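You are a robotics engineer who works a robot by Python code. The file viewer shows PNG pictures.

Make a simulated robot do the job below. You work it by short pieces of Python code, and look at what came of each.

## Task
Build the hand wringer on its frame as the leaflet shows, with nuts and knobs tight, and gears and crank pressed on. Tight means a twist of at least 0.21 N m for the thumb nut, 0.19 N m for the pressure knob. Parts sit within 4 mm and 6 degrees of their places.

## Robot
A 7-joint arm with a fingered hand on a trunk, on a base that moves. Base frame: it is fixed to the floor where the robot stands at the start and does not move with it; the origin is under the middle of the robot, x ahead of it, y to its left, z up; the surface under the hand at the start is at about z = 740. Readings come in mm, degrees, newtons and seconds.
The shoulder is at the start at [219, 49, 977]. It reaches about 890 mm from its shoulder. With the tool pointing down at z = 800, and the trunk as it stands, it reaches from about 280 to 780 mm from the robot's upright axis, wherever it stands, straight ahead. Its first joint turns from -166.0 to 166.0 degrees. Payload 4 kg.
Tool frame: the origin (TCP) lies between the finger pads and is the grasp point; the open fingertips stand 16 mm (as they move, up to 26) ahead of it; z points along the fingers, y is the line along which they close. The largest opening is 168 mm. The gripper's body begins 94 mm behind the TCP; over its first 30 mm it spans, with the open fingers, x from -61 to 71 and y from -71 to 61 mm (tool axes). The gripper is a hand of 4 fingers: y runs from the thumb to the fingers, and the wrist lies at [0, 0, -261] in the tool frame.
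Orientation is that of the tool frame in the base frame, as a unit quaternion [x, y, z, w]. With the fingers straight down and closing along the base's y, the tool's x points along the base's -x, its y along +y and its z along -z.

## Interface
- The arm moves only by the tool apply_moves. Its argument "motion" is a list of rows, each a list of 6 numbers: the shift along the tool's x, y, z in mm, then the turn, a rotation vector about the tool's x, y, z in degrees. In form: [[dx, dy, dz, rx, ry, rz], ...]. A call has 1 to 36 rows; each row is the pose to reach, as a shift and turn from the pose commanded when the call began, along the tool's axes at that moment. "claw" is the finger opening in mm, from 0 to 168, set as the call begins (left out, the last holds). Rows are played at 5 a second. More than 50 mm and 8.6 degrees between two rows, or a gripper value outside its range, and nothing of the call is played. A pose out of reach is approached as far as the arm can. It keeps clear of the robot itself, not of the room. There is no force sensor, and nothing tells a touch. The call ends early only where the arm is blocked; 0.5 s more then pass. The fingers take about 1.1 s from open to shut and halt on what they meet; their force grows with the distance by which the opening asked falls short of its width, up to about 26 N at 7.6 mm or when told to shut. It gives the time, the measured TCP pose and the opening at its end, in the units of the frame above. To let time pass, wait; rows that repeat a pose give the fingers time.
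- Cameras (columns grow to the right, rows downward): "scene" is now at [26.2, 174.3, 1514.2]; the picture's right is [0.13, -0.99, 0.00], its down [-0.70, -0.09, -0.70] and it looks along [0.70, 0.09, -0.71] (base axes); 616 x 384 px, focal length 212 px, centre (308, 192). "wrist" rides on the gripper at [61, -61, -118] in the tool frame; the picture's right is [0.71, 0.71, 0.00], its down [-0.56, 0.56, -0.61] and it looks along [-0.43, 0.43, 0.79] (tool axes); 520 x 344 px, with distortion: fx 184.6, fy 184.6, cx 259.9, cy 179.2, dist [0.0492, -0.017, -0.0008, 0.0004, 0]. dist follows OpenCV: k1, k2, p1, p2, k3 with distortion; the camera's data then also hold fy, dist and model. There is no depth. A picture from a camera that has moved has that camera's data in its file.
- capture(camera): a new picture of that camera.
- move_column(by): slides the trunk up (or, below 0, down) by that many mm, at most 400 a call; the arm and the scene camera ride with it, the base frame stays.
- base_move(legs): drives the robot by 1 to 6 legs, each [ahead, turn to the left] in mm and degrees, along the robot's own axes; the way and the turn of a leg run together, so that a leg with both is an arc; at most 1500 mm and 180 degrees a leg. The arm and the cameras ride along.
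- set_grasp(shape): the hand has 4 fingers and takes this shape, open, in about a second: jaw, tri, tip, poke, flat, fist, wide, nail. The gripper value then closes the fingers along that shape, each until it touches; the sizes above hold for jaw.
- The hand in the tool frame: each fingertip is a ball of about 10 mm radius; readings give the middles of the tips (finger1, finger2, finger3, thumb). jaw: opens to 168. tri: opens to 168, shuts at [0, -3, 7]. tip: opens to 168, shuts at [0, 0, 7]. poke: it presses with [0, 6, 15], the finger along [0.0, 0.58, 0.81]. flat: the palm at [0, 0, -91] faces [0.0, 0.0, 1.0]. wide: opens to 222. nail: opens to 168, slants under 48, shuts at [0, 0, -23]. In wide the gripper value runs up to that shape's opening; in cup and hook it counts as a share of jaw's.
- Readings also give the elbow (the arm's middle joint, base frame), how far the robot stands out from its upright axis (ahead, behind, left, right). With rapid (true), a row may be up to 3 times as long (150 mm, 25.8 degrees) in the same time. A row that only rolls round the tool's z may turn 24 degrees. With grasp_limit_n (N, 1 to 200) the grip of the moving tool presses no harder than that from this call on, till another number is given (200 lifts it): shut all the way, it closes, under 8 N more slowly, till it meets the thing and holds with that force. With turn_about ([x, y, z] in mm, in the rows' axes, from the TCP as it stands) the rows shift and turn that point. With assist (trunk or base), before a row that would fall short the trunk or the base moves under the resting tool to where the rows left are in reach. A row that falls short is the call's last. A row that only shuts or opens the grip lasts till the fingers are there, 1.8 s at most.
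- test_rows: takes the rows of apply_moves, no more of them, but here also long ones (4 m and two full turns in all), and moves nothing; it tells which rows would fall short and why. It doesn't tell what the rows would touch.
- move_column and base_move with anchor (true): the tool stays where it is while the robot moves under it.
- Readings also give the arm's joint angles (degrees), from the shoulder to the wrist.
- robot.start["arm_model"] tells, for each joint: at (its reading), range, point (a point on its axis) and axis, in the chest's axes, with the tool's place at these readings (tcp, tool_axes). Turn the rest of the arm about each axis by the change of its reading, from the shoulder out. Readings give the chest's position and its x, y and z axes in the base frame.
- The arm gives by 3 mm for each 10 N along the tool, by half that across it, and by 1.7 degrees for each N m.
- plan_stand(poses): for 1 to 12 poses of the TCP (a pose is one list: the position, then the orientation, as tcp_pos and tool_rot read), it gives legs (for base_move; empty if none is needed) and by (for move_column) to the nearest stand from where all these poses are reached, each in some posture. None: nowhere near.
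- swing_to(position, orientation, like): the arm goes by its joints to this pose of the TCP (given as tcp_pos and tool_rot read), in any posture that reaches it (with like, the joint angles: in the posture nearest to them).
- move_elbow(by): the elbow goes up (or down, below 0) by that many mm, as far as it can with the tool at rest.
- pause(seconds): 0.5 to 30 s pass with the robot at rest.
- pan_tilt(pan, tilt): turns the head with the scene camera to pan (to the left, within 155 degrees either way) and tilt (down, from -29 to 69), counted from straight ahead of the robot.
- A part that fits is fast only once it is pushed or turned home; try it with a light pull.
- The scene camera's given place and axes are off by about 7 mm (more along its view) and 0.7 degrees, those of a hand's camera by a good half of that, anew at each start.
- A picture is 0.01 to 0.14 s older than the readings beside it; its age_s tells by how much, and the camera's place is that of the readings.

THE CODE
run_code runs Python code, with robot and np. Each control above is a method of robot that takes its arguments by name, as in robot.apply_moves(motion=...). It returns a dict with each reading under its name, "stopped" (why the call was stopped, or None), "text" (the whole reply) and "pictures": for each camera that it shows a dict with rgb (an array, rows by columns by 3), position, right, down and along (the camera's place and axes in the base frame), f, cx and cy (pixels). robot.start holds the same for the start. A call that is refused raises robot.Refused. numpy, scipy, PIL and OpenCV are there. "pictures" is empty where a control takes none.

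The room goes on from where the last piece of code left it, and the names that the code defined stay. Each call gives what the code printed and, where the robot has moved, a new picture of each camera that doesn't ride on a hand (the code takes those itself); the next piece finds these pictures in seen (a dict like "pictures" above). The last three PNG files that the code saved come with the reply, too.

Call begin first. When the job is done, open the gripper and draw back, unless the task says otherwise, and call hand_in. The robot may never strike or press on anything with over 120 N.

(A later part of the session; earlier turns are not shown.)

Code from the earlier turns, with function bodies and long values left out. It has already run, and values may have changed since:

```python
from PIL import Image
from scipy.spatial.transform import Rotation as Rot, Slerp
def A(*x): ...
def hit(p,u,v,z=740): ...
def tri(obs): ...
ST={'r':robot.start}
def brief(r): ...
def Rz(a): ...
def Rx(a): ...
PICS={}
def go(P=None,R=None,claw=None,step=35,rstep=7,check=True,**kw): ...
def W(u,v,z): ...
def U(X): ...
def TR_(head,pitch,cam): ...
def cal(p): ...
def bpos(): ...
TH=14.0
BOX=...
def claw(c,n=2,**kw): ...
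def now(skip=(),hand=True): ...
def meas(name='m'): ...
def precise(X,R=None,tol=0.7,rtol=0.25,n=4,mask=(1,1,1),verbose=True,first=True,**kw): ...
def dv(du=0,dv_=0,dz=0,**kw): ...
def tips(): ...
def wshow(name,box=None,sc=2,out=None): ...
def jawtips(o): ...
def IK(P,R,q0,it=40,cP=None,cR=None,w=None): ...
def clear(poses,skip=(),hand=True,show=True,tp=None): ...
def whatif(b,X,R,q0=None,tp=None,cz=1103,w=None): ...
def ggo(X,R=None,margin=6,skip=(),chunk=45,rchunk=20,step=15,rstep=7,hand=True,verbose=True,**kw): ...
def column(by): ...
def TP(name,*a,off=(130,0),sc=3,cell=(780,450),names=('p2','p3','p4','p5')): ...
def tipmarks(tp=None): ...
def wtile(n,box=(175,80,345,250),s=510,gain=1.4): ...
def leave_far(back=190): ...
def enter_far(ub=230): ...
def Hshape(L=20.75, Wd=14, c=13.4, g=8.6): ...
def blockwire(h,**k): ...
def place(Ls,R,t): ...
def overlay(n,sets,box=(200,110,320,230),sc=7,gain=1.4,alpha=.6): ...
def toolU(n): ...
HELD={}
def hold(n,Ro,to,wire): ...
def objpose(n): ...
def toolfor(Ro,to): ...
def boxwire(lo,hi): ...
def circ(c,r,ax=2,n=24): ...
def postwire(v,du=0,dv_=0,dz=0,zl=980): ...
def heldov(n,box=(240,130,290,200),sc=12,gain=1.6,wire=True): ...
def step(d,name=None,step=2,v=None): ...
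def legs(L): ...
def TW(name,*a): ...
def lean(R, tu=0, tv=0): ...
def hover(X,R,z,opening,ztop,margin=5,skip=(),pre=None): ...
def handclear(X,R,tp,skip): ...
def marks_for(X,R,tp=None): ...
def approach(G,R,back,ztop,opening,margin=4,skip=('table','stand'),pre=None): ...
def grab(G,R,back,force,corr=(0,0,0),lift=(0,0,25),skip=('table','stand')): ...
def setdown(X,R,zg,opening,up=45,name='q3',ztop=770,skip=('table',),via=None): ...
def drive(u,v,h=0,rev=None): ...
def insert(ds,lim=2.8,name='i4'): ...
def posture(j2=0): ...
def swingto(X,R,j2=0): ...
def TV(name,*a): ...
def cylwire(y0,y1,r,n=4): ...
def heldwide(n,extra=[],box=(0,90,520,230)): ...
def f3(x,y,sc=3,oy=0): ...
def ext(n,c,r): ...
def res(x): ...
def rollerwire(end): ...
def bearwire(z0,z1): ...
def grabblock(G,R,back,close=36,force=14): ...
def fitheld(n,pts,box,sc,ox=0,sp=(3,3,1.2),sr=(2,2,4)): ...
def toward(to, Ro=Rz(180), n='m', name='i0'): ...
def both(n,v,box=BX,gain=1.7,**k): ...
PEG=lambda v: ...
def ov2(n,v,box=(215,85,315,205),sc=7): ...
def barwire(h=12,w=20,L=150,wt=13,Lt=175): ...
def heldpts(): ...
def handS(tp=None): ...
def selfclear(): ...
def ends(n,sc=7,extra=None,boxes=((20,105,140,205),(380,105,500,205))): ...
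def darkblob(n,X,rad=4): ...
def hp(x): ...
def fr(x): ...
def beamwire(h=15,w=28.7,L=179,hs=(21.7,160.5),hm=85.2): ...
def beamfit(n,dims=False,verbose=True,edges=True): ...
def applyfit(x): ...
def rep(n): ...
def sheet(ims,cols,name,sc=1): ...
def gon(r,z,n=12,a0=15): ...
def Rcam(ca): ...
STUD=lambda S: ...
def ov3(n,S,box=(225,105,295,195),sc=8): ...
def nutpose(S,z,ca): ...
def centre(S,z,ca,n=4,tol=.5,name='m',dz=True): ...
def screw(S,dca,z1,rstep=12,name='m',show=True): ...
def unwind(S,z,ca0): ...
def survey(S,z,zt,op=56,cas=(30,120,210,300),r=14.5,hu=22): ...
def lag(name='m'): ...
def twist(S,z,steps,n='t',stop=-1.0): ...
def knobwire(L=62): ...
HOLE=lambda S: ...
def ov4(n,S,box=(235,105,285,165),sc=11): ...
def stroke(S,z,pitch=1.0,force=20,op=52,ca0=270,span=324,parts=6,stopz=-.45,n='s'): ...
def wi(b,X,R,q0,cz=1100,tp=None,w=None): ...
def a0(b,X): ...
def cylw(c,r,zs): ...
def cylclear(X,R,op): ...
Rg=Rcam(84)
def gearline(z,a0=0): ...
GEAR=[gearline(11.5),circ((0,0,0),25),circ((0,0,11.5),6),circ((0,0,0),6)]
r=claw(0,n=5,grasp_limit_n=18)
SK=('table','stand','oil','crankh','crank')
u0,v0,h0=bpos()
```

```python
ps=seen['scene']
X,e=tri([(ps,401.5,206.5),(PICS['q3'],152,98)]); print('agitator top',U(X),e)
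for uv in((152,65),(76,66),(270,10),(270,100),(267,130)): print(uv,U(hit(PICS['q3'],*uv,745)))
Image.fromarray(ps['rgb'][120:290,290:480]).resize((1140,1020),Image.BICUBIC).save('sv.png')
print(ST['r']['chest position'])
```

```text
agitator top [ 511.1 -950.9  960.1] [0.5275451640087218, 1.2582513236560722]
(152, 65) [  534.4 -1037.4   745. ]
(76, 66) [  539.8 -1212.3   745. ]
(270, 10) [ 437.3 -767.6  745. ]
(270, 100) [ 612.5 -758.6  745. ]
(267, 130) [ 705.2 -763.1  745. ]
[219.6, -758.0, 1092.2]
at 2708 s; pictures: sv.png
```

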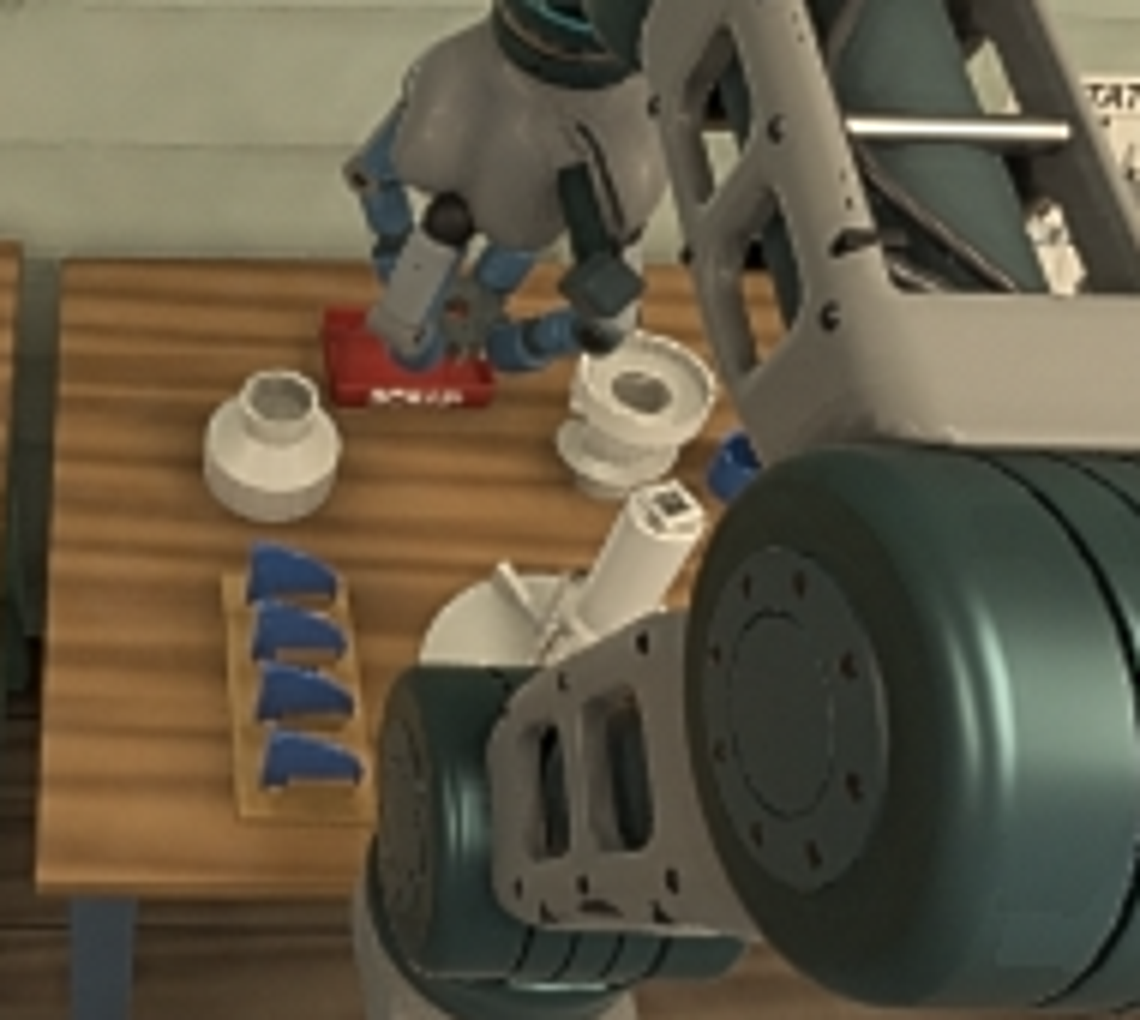

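```python
BOX['agit']=((470,-995,740),(555,-905,965)); BOX['agitb']=((400,-1070,740),(630,-840,830)); BOX['fins']=((410,-810,740),(630,-710,805)); BOX['pot']=((670,-830,740),(800,-700,835))
ggo((480,-480,1090),TR_(35,80,180),chunk=80,step=20,margin=15)
ggo((485,-470,1080),TR_(35,80,90),chunk=80,step=20,rstep=8,margin=15,verbose=False)
ggo((490,-460,1075),TR_(38,75,20),chunk=80,step=20,rstep=8,margin=15)
column(-140); now()
ggo((510,-360,934),TR_(62,40,0),chunk=60,step=20,margin=15)
RM=TR_(90,0,0)
ggo((506,-230,934),RM,chunk=60,step=20,margin=15); meas('m0'); brief(ST['r']); print(ST['r']['chest position']); wshow('m0')
```

```text
clear [('fins', (152, 'link1', 0)), ('agitb', (174, 'link1', 0)), ('table', (187, 'link1', 0)), ('agit', (254, 'link1', 0))] q [-34.  -9.  -8. 108.   5.  71. -41.] ikerr 0.0
clear [('fins', (174, 'link1', 0)), ('table', (188, 'chest', 0)), ('agitb', (189, 'chest', 0)), ('agit', (259, 'chest', 0))] q [-47.  11.  -8. 112.  -2.  62. 114.] ikerr 0.0
t 2728.0 tcp [ 585.  -325.4  933.6] err [-0.6  1.5 -0.6] rot err 0.0 grip 40.8 J [-48.1, 13.4, -7.6, 111.0, -1.8, 61.9, 113.2] 
chest 951.4 [-437.0, 153.0]
clear [('table', (122, 'link1', 0)), ('fins', (151, 'link1', 0)), ('agitb', (190, 'chest', 0)), ('rack', (217, 'tip', 0))] q [-48.  13.  -8. 111.  -2.  62. 113.] ikerr 0.0
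clear [('table', (109, 'link1', 0)), ('fins', (133, 'link1', 0)), ('agitb', (181, 'link1', 0)), ('rack', (188, 'tip', 0))] q [-42.  14. -10. 131. -26.  13. 118.] ikerr 0.0
clear [('table', (88, 'link1', 0)), ('shaft1', (94, 'held', 0)), ('shaft2', (108, 'held', 0)), ('fins', (110, 'link1', 0))] q [-28.   1.  43. 110. -77. -24.  75.] ikerr 0.0
t 2734.3 tcp [546.4 -98.6 936. ] err [-0.2  2.2  2. ] rot err 0.3 grip 41.1 J [-28.4, 1.0, 42.7, 109.8, -76.9, -24.0, 75.2] 
[220.8, -758.0, 951.4]
at 2734 s; pictures: scene, m0.png
```

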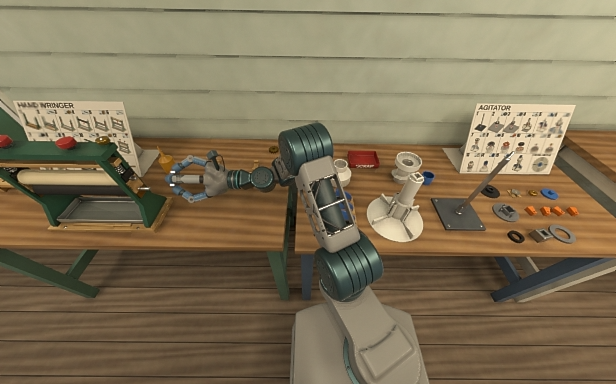

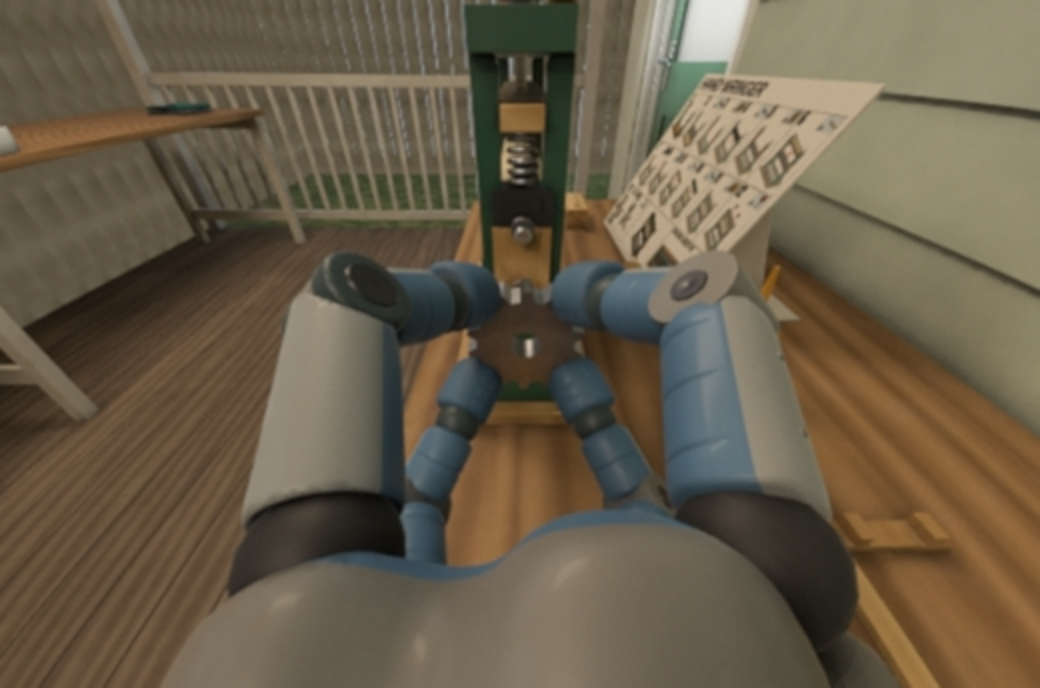

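```python
ggo((506,-165,934),RM,step=12,margin=10); meas('m1')
ggo((506,-165,900),RM,step=12,margin=10,verbose=False); meas('m2')
ggo((506,-165,920),TR_(90,0,90),step=12,rstep=8,margin=10); meas('m3')
ggo((530,-170,910),TR_(90,0,90),step=12,rstep=8,margin=10); meas('m4'); brief(ST['r'])
def shaftw(u,z,v0,v1,r=5.5): return [circ((u,v,z),r,1) for v in(v0,v1)]
SH=dict(u1=506,z1=886.3,e1=-117.5,u2=506,z2=934,e2=-101,c=-88)
def shw(): return shaftw(SH['u1'],SH['z1'],SH['c'],SH['e1'])+shaftw(SH['u2'],SH['z2'],SH['c'],SH['e2'])
sheet([overlay(n,[(shw(),(255,0,255))],box=b,sc=8,gain=1.5,alpha=.4) for n,b in(('m1',(230,100,290,200)),('m2',(230,70,290,170)),('m3',(215,90,325,190)),('m4',(215,70,325,170)))],2,'sv')
```

```text
clear [('shaft1', (34, 'held', 0)), ('shaft2', (47, 'held', 0)), ('stackR', (63, 'held', 0)), ('sprR', (67, 'held', 0))] q [-35.   1.  47.  99. -70. -27.  85.] ikerr 0.0
clear [('shaft1', (29, 'held', 0)), ('shaft2', (45, 'held', 0)), ('stackR', (61, 'held', 0)), ('upR', (67, 'held', 0))] q [-26. -12.  48.  97. -66. -30.  -4.] ikerr 0.0
clear [('shaft1', (34, 'held', 0)), ('shaft2', (50, 'held', 0)), ('stackR', (66, 'held', 0)), ('upR', (72, 'held', 0))] q [-25. -11.  53.  91. -67. -28.  -3.] ikerr 0.0
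t 2746.7 tcp [553.7 -36.  908.7] err [-1.7  0.7 -1.3] rot err 0.4 grip 41.1 J [-24.8, -10.7, 53.0, 90.9, -67.4, -28.1, -2.9]
at 2747 s; pictures: scene, sv.png
```

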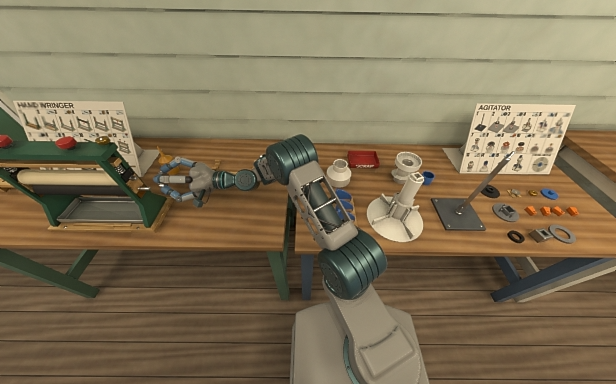

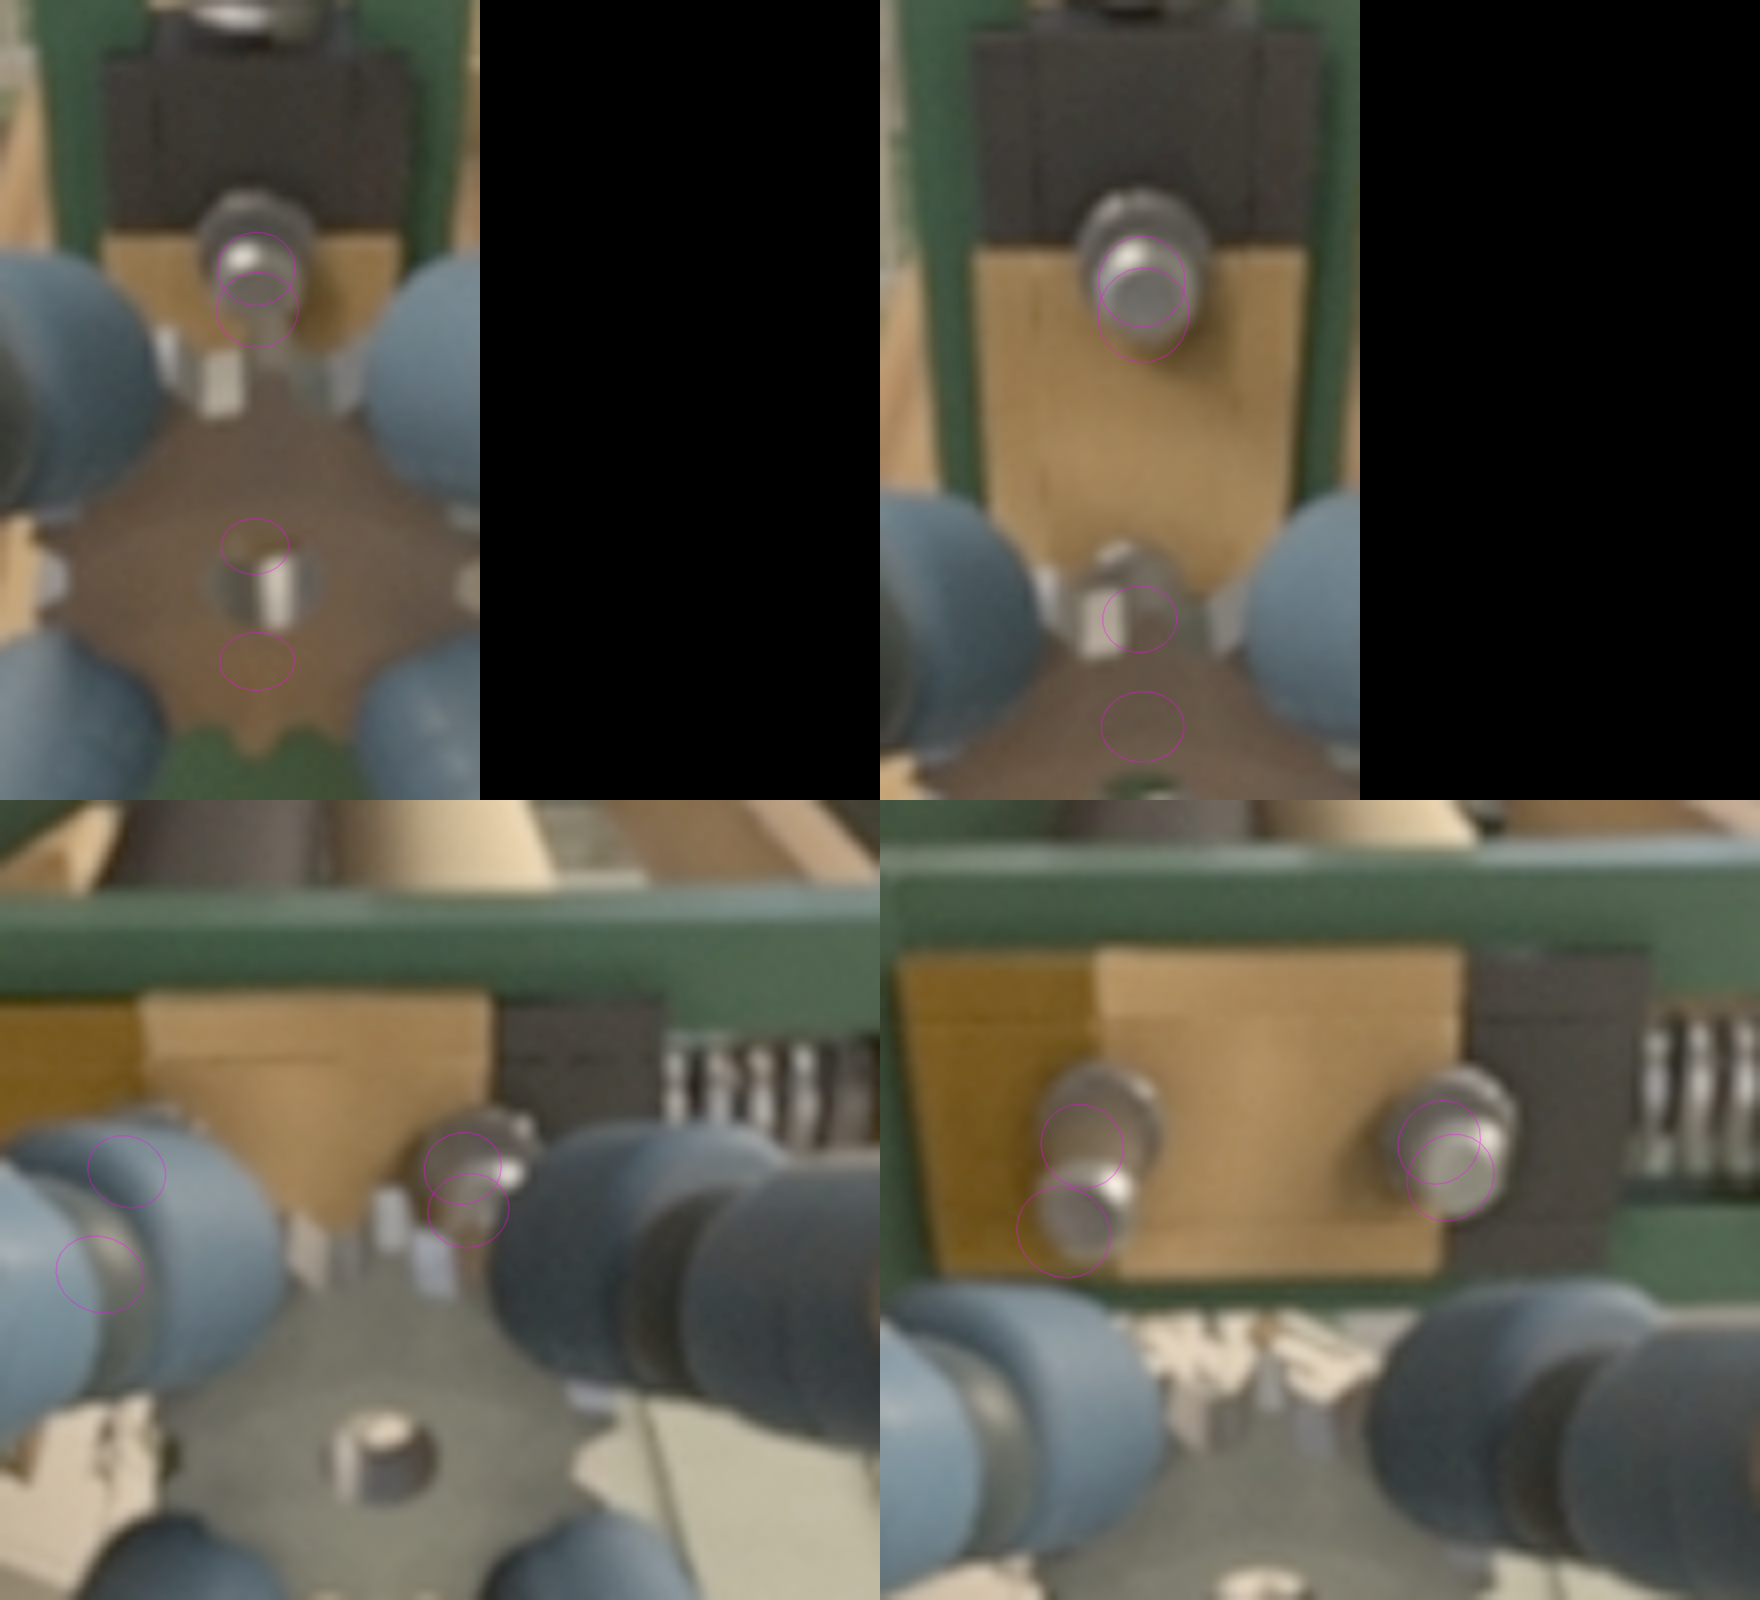

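```python
ggo((506,-172,865),RM,step=12,rstep=8,margin=10); meas('m5')
BXS={'m1':(230,100),'m2':(230,70),'m3':(215,90),'m4':(215,70),'m5':(230,40)}
def T8(name,*o,sc=8):
    X,e=tri([(PICS[n],BXS[n][0]+(x+.5)/sc-.5,BXS[n][1]+(y+.5)/sc-.5) for n,x,y in o]); print(name,U(X).round(2).tolist(),np.round(e,2)); return U(X)
T8('upper end',('m2',263,300),('m4',580,372),('m1',257,298))
T8('upper collar',('m2',265,255),('m4',572,330),('m1',257,245))
SH.update(z1=888.8,z2=935.5)
sheet([overlay(n,[(shw(),(255,0,255))],box=b,sc=8,gain=1.5,alpha=.3) for n,b in(('m5',(230,40,290,150)),('m4',(215,70,325,170)))],2,'sv')
```

```text
clear [('shaft1', (36, 'held', 0)), ('shaft2', (65, 'held', 0)), ('table', (66, 'j6', 0)), ('stackR', (68, 'held', 0))] q [-33.  -1.  59.  96. -74. -30.  75.] ikerr 0.0
upper end [505.92, -99.7, 935.32] [0.1 0.2 0.2]
upper collar [506.16, -83.86, 936.06] [0.3 0.4 0.2]
at 2753 s; pictures: scene, sv.png
```

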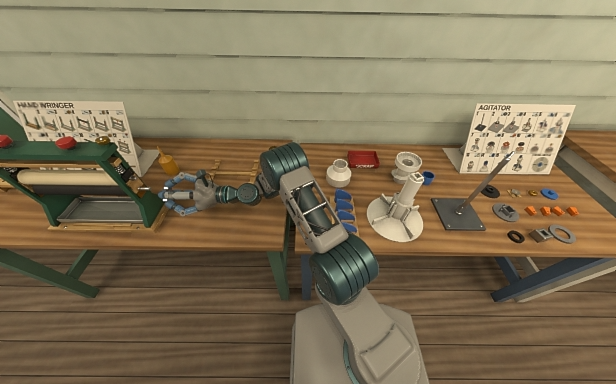

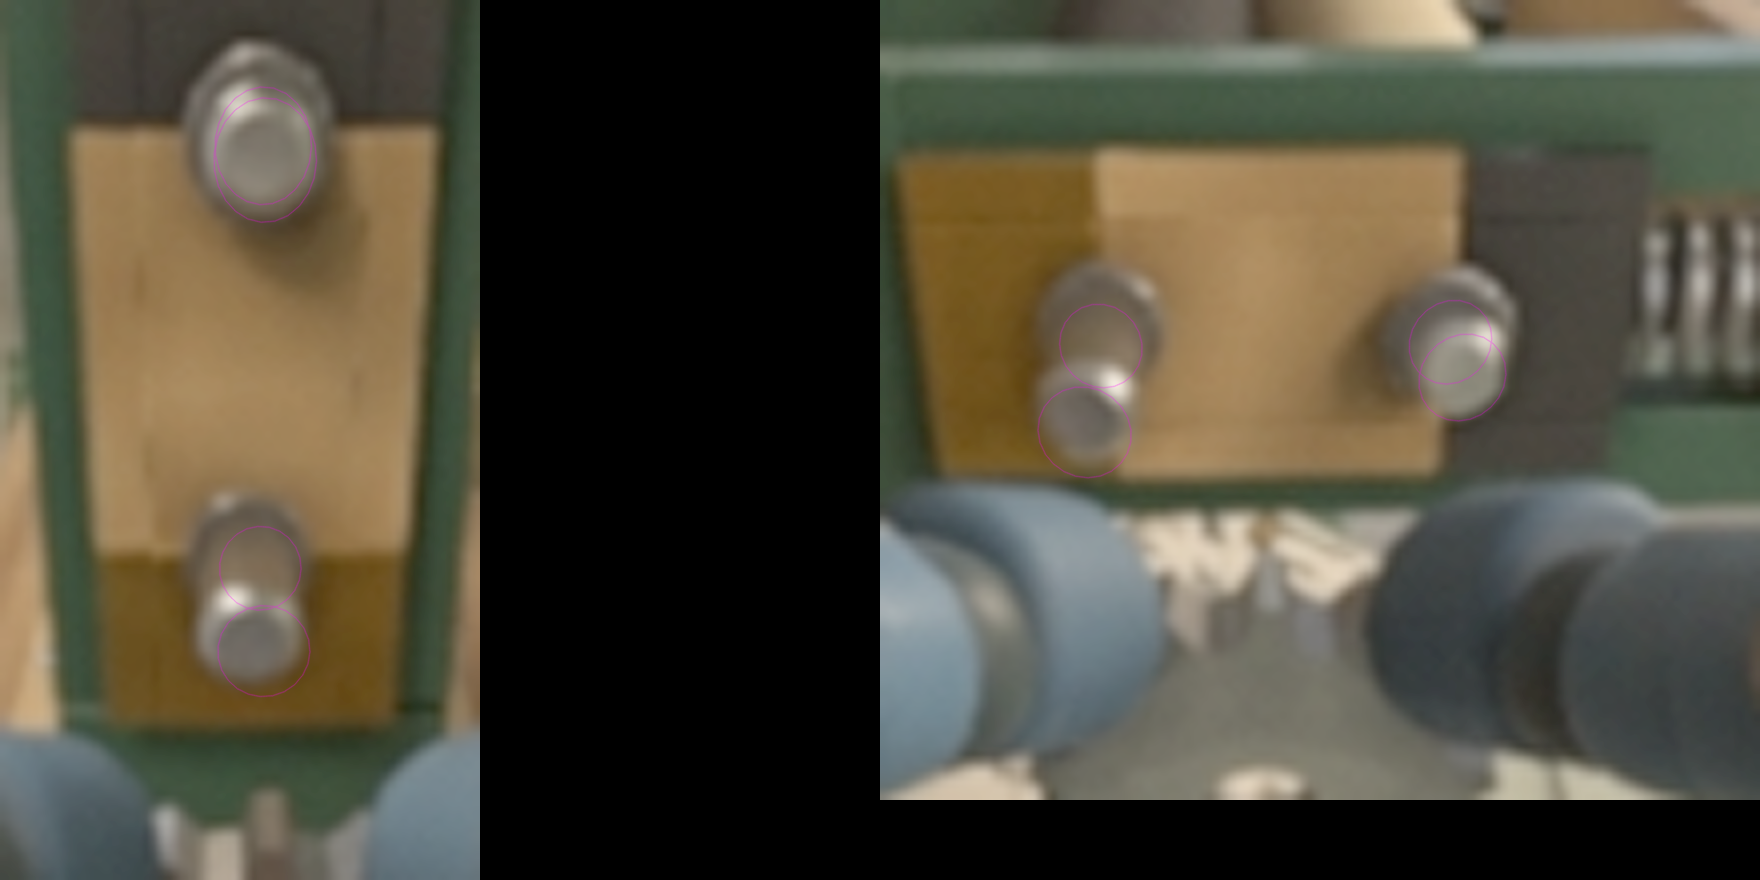

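```python
EL=T8('lower end',('m5',251,645),('m4',205,418))
EU=T8('upper end',('m2',263,300),('m4',580,372),('m5',261,155))
SH.update(u1=EL[0],z1=EL[2],e1=EL[1],u2=EU[0],z2=EU[2],e2=EU[1],c=-87)
def hpose(T,R): return A(T)-(Rz(-TH)@R)@HELD['t']
def hcentre(T,R,n=4,tol=.45,name='m'):
    for k in range(n):
        Pm,Rm=meas(name); to=objpose(name)[1]; e=A(T)-to; re=Rot.from_matrix(R@Rm.T).as_rotvec()
        if (max(abs(e[0]),abs(e[2]))<tol and np.degrees(np.linalg.norm(re))<.5) or k==n-1: break
        go(ST['P']+W(*e)*.7,Rot.from_rotvec(re*.6).as_matrix()@ST['R'],quiet=True,check=False,step=3)
    print('obj',to,'tilt',np.degrees(-re).round(2).tolist(),'iters',k,'cmd off',U(ST['P'])-hpose(T,R))
def ov5(n,box=(215,115,305,205),sc=7):
    Ro,to=objpose(n); return overlay(n,[(place(HELD['wire'],Ro,to),(0,255,255)),(shw(),(255,0,255))],box=box,sc=sc,gain=1.5,alpha=.35)
T_=A(EU[0],-106,EU[2])
ggo(hpose(T_,RM)+A(0,-35,0),RM,step=12,margin=8,verbose=False)
ggo(hpose(T_,RM),RM,step=6,margin=2); hcentre(T_,RM)
sheet([ov5('m')],1,'sv')
```

```text
lower end [504.61, -116.27, 889.01] [0.2 0.1]
upper end [505.81, -99.54, 935.56] [0.3 0.1 0.5]
clear [('shaft2', (5, 'held', 0)), ('shaft1', (15, 'tip', 0)), ('stackR', (21, 'held', 0)), ('sprR', (25, 'held', 0))] q [-38.   1.  49.  90. -63. -27.  93.] ikerr 0.0
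obj [ 505.9 -105.1  934.8] tilt [0.04, -0.06, -0.07] iters 3 cmd off [0.1 1.  0.9]
at 2761 s; pictures: scene, sv.png
```

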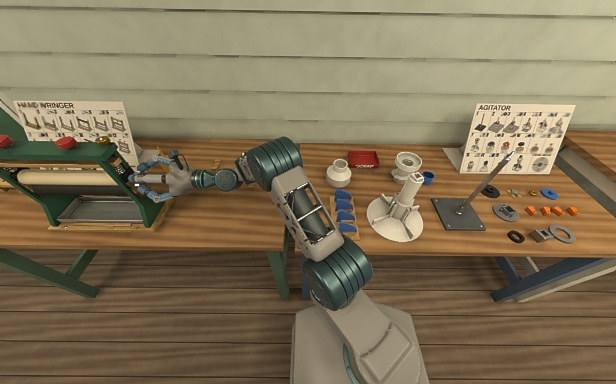

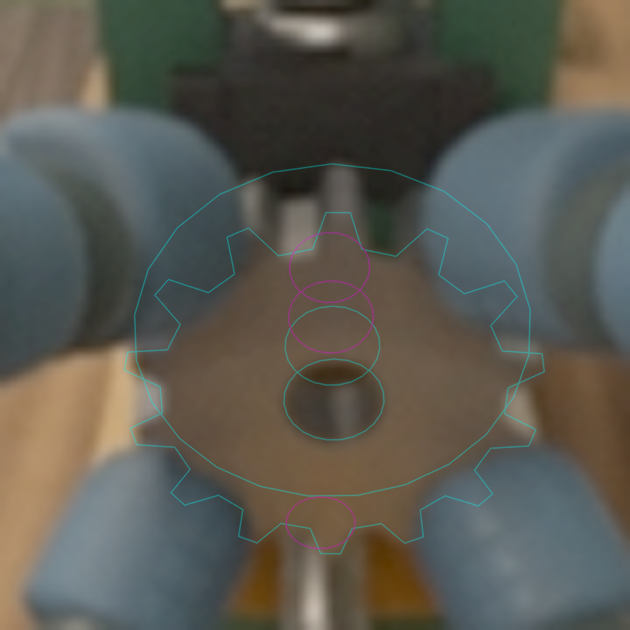

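```python
def push(ds,lim=2.5,name='p0',corr=(0,0)):
    for i,d in enumerate(ds):
        dv(corr[0] if i==0 else 0,d,corr[1] if i==0 else 0,step=2,quiet=True,check=False); Pm,Rm=meas(name); e=U(Pm-ST['P']); re=np.degrees(Rot.from_matrix(Rm@ST['R'].T).as_rotvec())
        print('obj' if HELD else 'tcp',objpose(name)[1] if HELD else U(Pm),'meas-cmd',e,'rot',(Rz(-TH)@re).round(2).tolist(),'grip',ST['r']['grip_width'])
        if -e[1]>lim: print('resistance %.0f N'%(-e[1]/.3)); return False
    return True
push([2,2,2,2,2,2,2,2],lim=3.0,corr=(0,.6)); print(ST['r']['fingertips'])
sheet([ov5(n) for n in('m','p0')],2,'sv')
```

```text
obj [ 508.1 -104.6  935.4] meas-cmd [ 2.2 -1.7 -1.7] rot [0.09, -0.21, -0.11] grip 41.0
obj [ 504.4 -101.8  936.4] meas-cmd [-1.4 -0.8 -0.7] rot [0.04, -0.18, -0.08] grip 41.0
obj [506.3 -99.2 935.9] meas-cmd [ 0.4 -0.2 -1.2] rot [0.11, -0.2, -0.16] grip 41.0
obj [505.7 -97.4 936.6] meas-cmd [-0.2 -0.4 -0.5] rot [0.22, -0.3, -0.12] grip 40.9
obj [505.6 -96.6 936. ] meas-cmd [-0.3 -1.7 -1.2] rot [0.2, -0.32, -0.15] grip 40.9
obj [505.1 -93.8 936.4] meas-cmd [-0.8 -0.9 -0.8] rot [0.2, -0.31, -0.11] grip 40.9
obj [505.1 -92.2 937. ] meas-cmd [-0.8 -1.3 -0.2] rot [0.17, -0.25, -0.21] grip 40.9
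obj [504.8 -88.7 936.2] meas-cmd [-1.1  0.2 -0.9] rot [0.15, -0.18, -0.19] grip 40.9
[[27.2, 0.3, 6.0], [0.3, 29.1, 6.0], [-29.0, 0.2, 6.5], [0.2, -28.4, 6.2]]
at 2772 s; pictures: scene, sv.png
```

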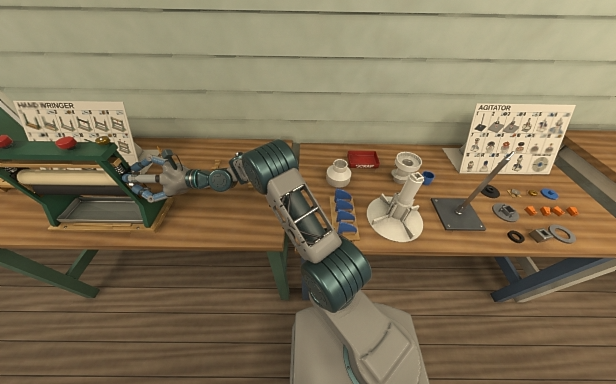

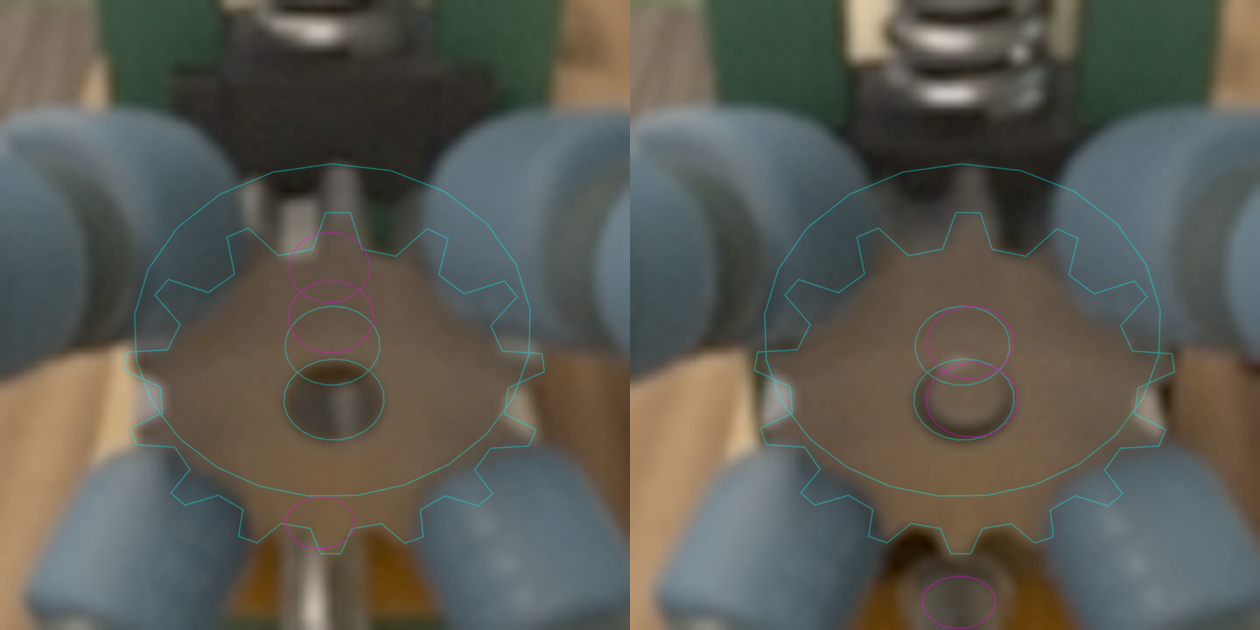

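```python
push([1.5,1.5,1.5,1.5,1.5,1.5,1.5,1.5],lim=7.5,name='p1',corr=(.5,0)); print(ST['r']['fingertips'])
sheet([ov5(n) for n in('p0','p1')],2,'sv')
```

```text
obj [505.7 -87.8 936.6] meas-cmd [-0.7 -0.3 -0.5] rot [0.09, -0.19, -0.16] grip 40.9
obj [506.3 -86.9 937.1] meas-cmd [-0.1 -0.9 -0. ] rot [0.1, -0.19, -0.16] grip 41.0
obj [506.6 -86.6 936.8] meas-cmd [ 0.2 -2.2 -0.4] rot [0.18, -0.16, -0.18] grip 41.0
obj [506.9 -85.1 937.9] meas-cmd [ 0.5 -2.2  0.8] rot [0.13, -0.22, -0.18] grip 41.0
obj [506.9 -85.  937.8] meas-cmd [ 0.5 -3.6  0.7] rot [0.17, -0.22, -0.18] grip 41.0
obj [507.1 -85.  937.1] meas-cmd [ 0.8 -5.  -0. ] rot [0.02, -0.17, -0.01] grip 41.2
obj [507.  -85.  937.2] meas-cmd [ 0.7 -6.5  0.1] rot [-0.05, -0.21, -0.09] grip 41.3
obj [507.5 -84.5 936.5] meas-cmd [ 1.2 -7.5 -0.5] rot [-0.16, -0.06, -0.03] grip 43.3
resistance 25 N
[[26.9, 0.2, 5.1], [0.4, 27.9, 6.3], [-29.0, 0.2, 6.5], [-0.1, -28.5, 5.1]]
at 2782 s; pictures: scene, sv.png
```

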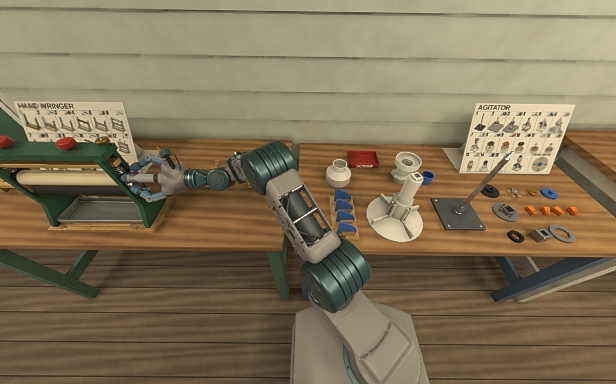

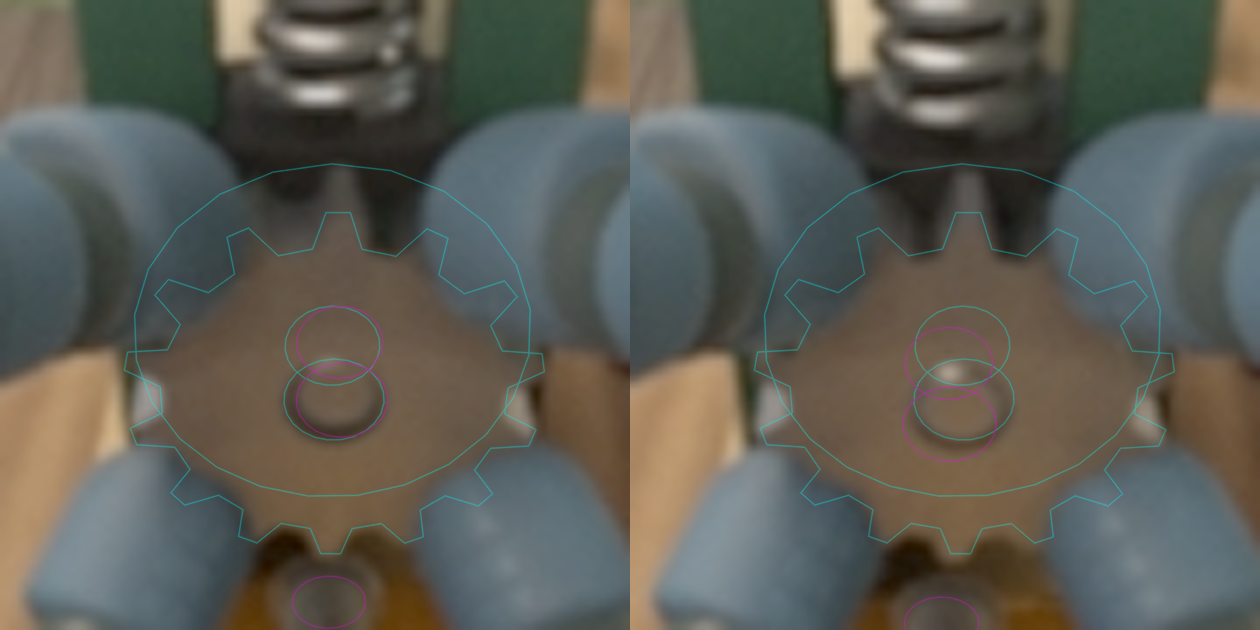

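```python
push([-4,-3.5],lim=99,name='p2'); push([-1.5,-1.5],lim=99,name='p3'); print(ST['r']['fingertips'])
sheet([wtile(n,box=(235,145,290,200),s=550) for n in('p1','p2','p3')],3,'sv')
```

```text
obj [507.5 -84.9 936.5] meas-cmd [ 1.1 -3.9 -0.5] rot [-0.22, -0.13, -0.11] grip 43.3
obj [506.6 -84.7 937.5] meas-cmd [ 0.2 -0.2  0.5] rot [-0.13, -0.27, -0.12] grip 43.2
obj [506.5 -85.  937.7] meas-cmd [0.1 1.  0.7] rot [-0.15, -0.08, -0.09] grip 43.2
obj [506.4 -85.5 937.4] meas-cmd [0.1 1.9 0.3] rot [-0.15, -0.09, -0.08] grip 43.1
[[26.7, 0.1, 5.6], [0.4, 27.9, 6.3], [-29.0, 0.2, 6.5], [-0.1, -28.5, 5.1]]
at 2786 s; pictures: scene, sv.png
```

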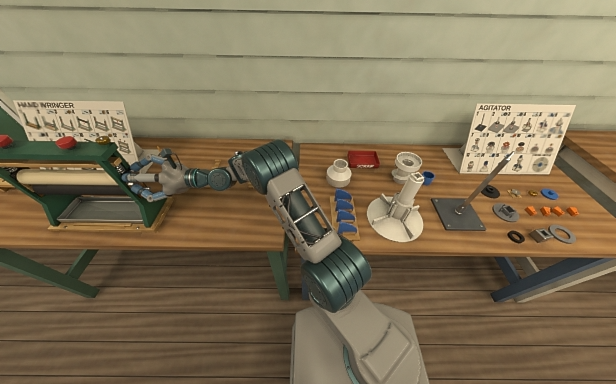

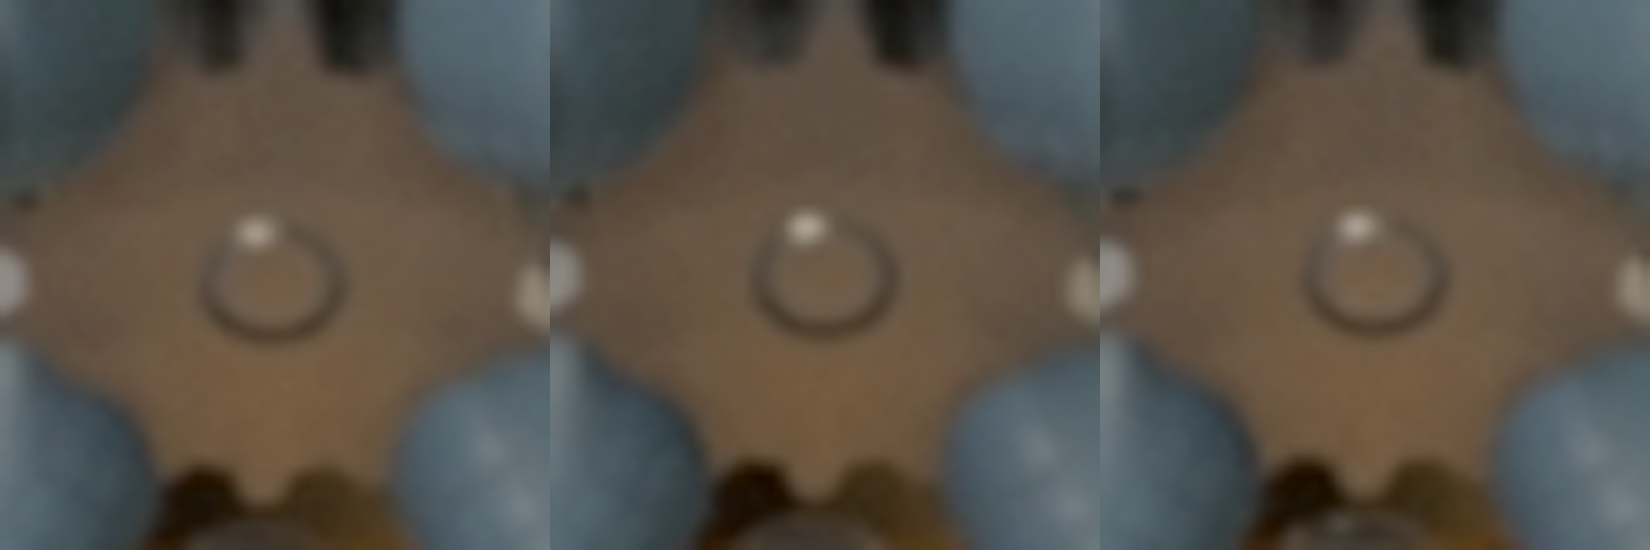

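```python
push([-1.5],lim=99,name='p3'); push([4,4,4],lim=7.5,name='p4'); push([-4,-3],lim=99,name='p5')
claw(56,n=3); HG=dict(HELD); HELD.clear(); dv(0,-45,0,step=8,quiet=True); claw(90,n=3); meas('p6')
BOX['gearU']=((481,-100,910),(531,-85,961))
sheet([wtile(n,box=(235,145,290,200),s=440) for n in('p3','p4')]+[overlay('p6',[(place(GEAR,Rx(90)@Rz(90),A(SH['u2'],-86.5,SH['z2'])),(0,255,255))],box=(215,100,305,210),sc=7,gain=1.5,alpha=.3)],3,'sv')
```

```text
obj [506.2 -88.4 936.6] meas-cmd [-0.1  0.6 -0.4] rot [-0.27, -0.07, 0.0] grip 43.1
obj [507.  -88.1 936.5] meas-cmd [ 0.7 -3.2 -0.5] rot [-0.14, -0.07, 0.01] grip 42.8
obj [507.8 -84.9 937. ] meas-cmd [ 1.4 -4.  -0. ] rot [-0.09, -0.14, -0.09] grip 42.8
obj [507.9 -84.5 937. ] meas-cmd [ 1.5 -7.6 -0. ] rot [-0.15, -0.07, -0.05] grip 42.9
resistance 25 N
obj [507.8 -85.  937. ] meas-cmd [ 1.4 -4.  -0.1] rot [-0.12, -0.13, -0.01] grip 42.9
obj [507.6 -85.3 937.1] meas-cmd [ 1.3 -1.4  0.1] rot [-0.15, -0.11, 0.03] grip 42.8
at 2798 s; pictures: scene, sv.png
```

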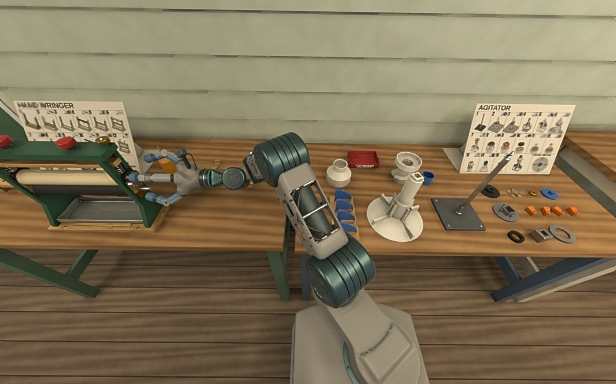

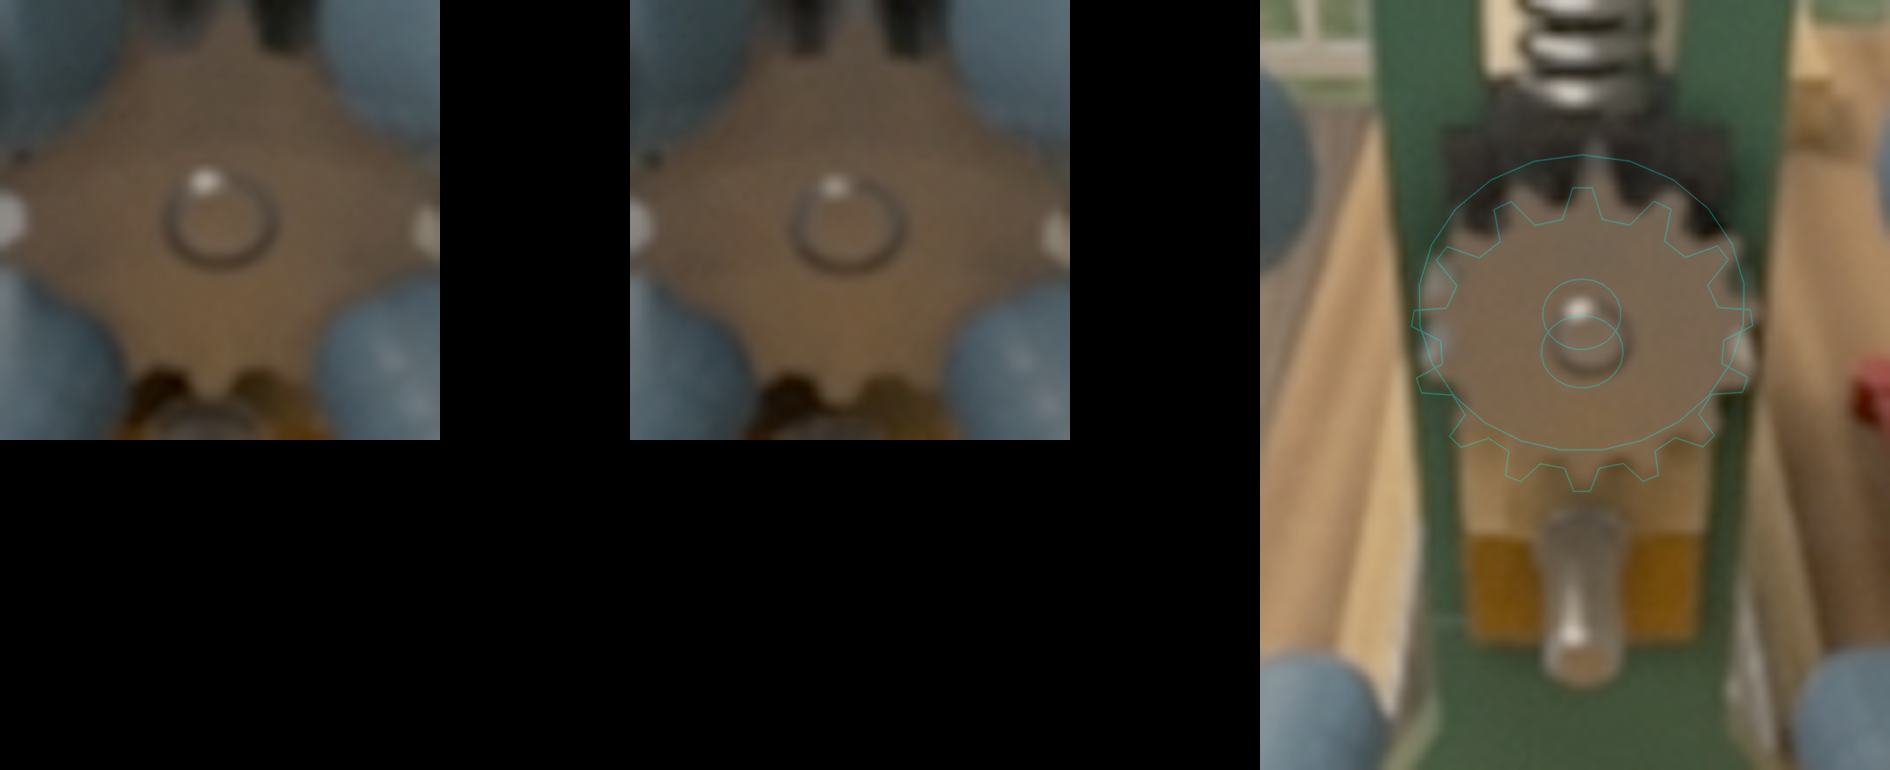

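```python
claw(14,n=6,grasp_limit_n=200)
TU_=A(506.3,-122,936.3)
ggo(TU_,RM,step=8,margin=2); precise(TU_,RM,first=False,n=3); print(ST['r']['fingertips'])
push([4,3,3,3,3,3,3,3],lim=13,name='p1'); print(ST['r']['fingertips'])
dv(0,-52,0,step=8,quiet=True); claw(90,n=5); precise(PICS['p6']['avg'][0]@Rz(TH),RM,n=3); PICS['p7']=PICS['m']
sheet([overlay(n,[(place(GEAR,Rx(90)@Rz(90),A(SH['u2'],-85,SH['z2'])),(0,255,255))],box=(225,110,295,200),sc=9,gain=1.5,alpha=.3) for n in('p6','p7')],2,'sv')
```

```text
clear [('gearU', (4, 'tip', 0)), ('shaft2', (5, 'tip', 0)), ('shaft1', (16, 'tip', 0)), ('stackR', (18, 'tip', 0))] q [-38.   0.  50.  89. -63. -27.  93.] ikerr 0.0
at [ 506.9 -122.4  936.7] err [ 0.6 -0.4  0.4] rot [-0.07, -0.11, 0.07] iters 1 cmd off [-0.5 -0.5  1.2]
[[15.7, -0.2, 6.0], [-0.1, 16.8, 7.2], [-16.0, 0.3, 5.8], [-0.5, -17.2, 6.8]]
tcp [ 506.1 -118.2  936.4] meas-cmd [ 0.3  0.3 -1. ] rot [-0.08, -0.02, 0.16] grip 14.4
tcp [ 505.4 -115.   936.5] meas-cmd [-0.4  0.5 -0.9] rot [-0.11, -0.05, 0.03] grip 14.5
tcp [ 505.8 -116.   936.2] meas-cmd [ 0.  -3.5 -1.3] rot [-0.05, -0.04, 0.17] grip 13.6
tcp [ 507.6 -115.8  935.7] meas-cmd [ 1.8 -6.3 -1.8] rot [-0.18, 0.07, 0.26] grip 14.2
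tcp [ 506.7 -115.9  937. ] meas-cmd [ 0.9 -9.4 -0.5] rot [-0.09, 0.09, 0.21] grip 14.1
tcp [ 508.  -116.   936.6] meas-cmd [  2.2 -12.5  -0.9] rot [-0.22, 0.11, 0.14] grip 12.9
tcp [ 510.  -115.2  937.5] meas-cmd [  4.2 -14.6   0. ] rot [-0.25, 0.19, 0.37] grip 14.8
resistance 49 N
[[15.5, -0.4, 5.6], [-0.7, 15.4, 6.1], [-18.1, -0.1, 5.7], [-0.7, -16.0, 6.2]]
at [ 508.3 -146.1  939.5] err [0.7 0.2 0.5] rot [-0.05, -0.06, 0.11] iters 1 cmd off [-0.6 -0.1 -0.4]
at 2818 s; pictures: scene, sv.png
```

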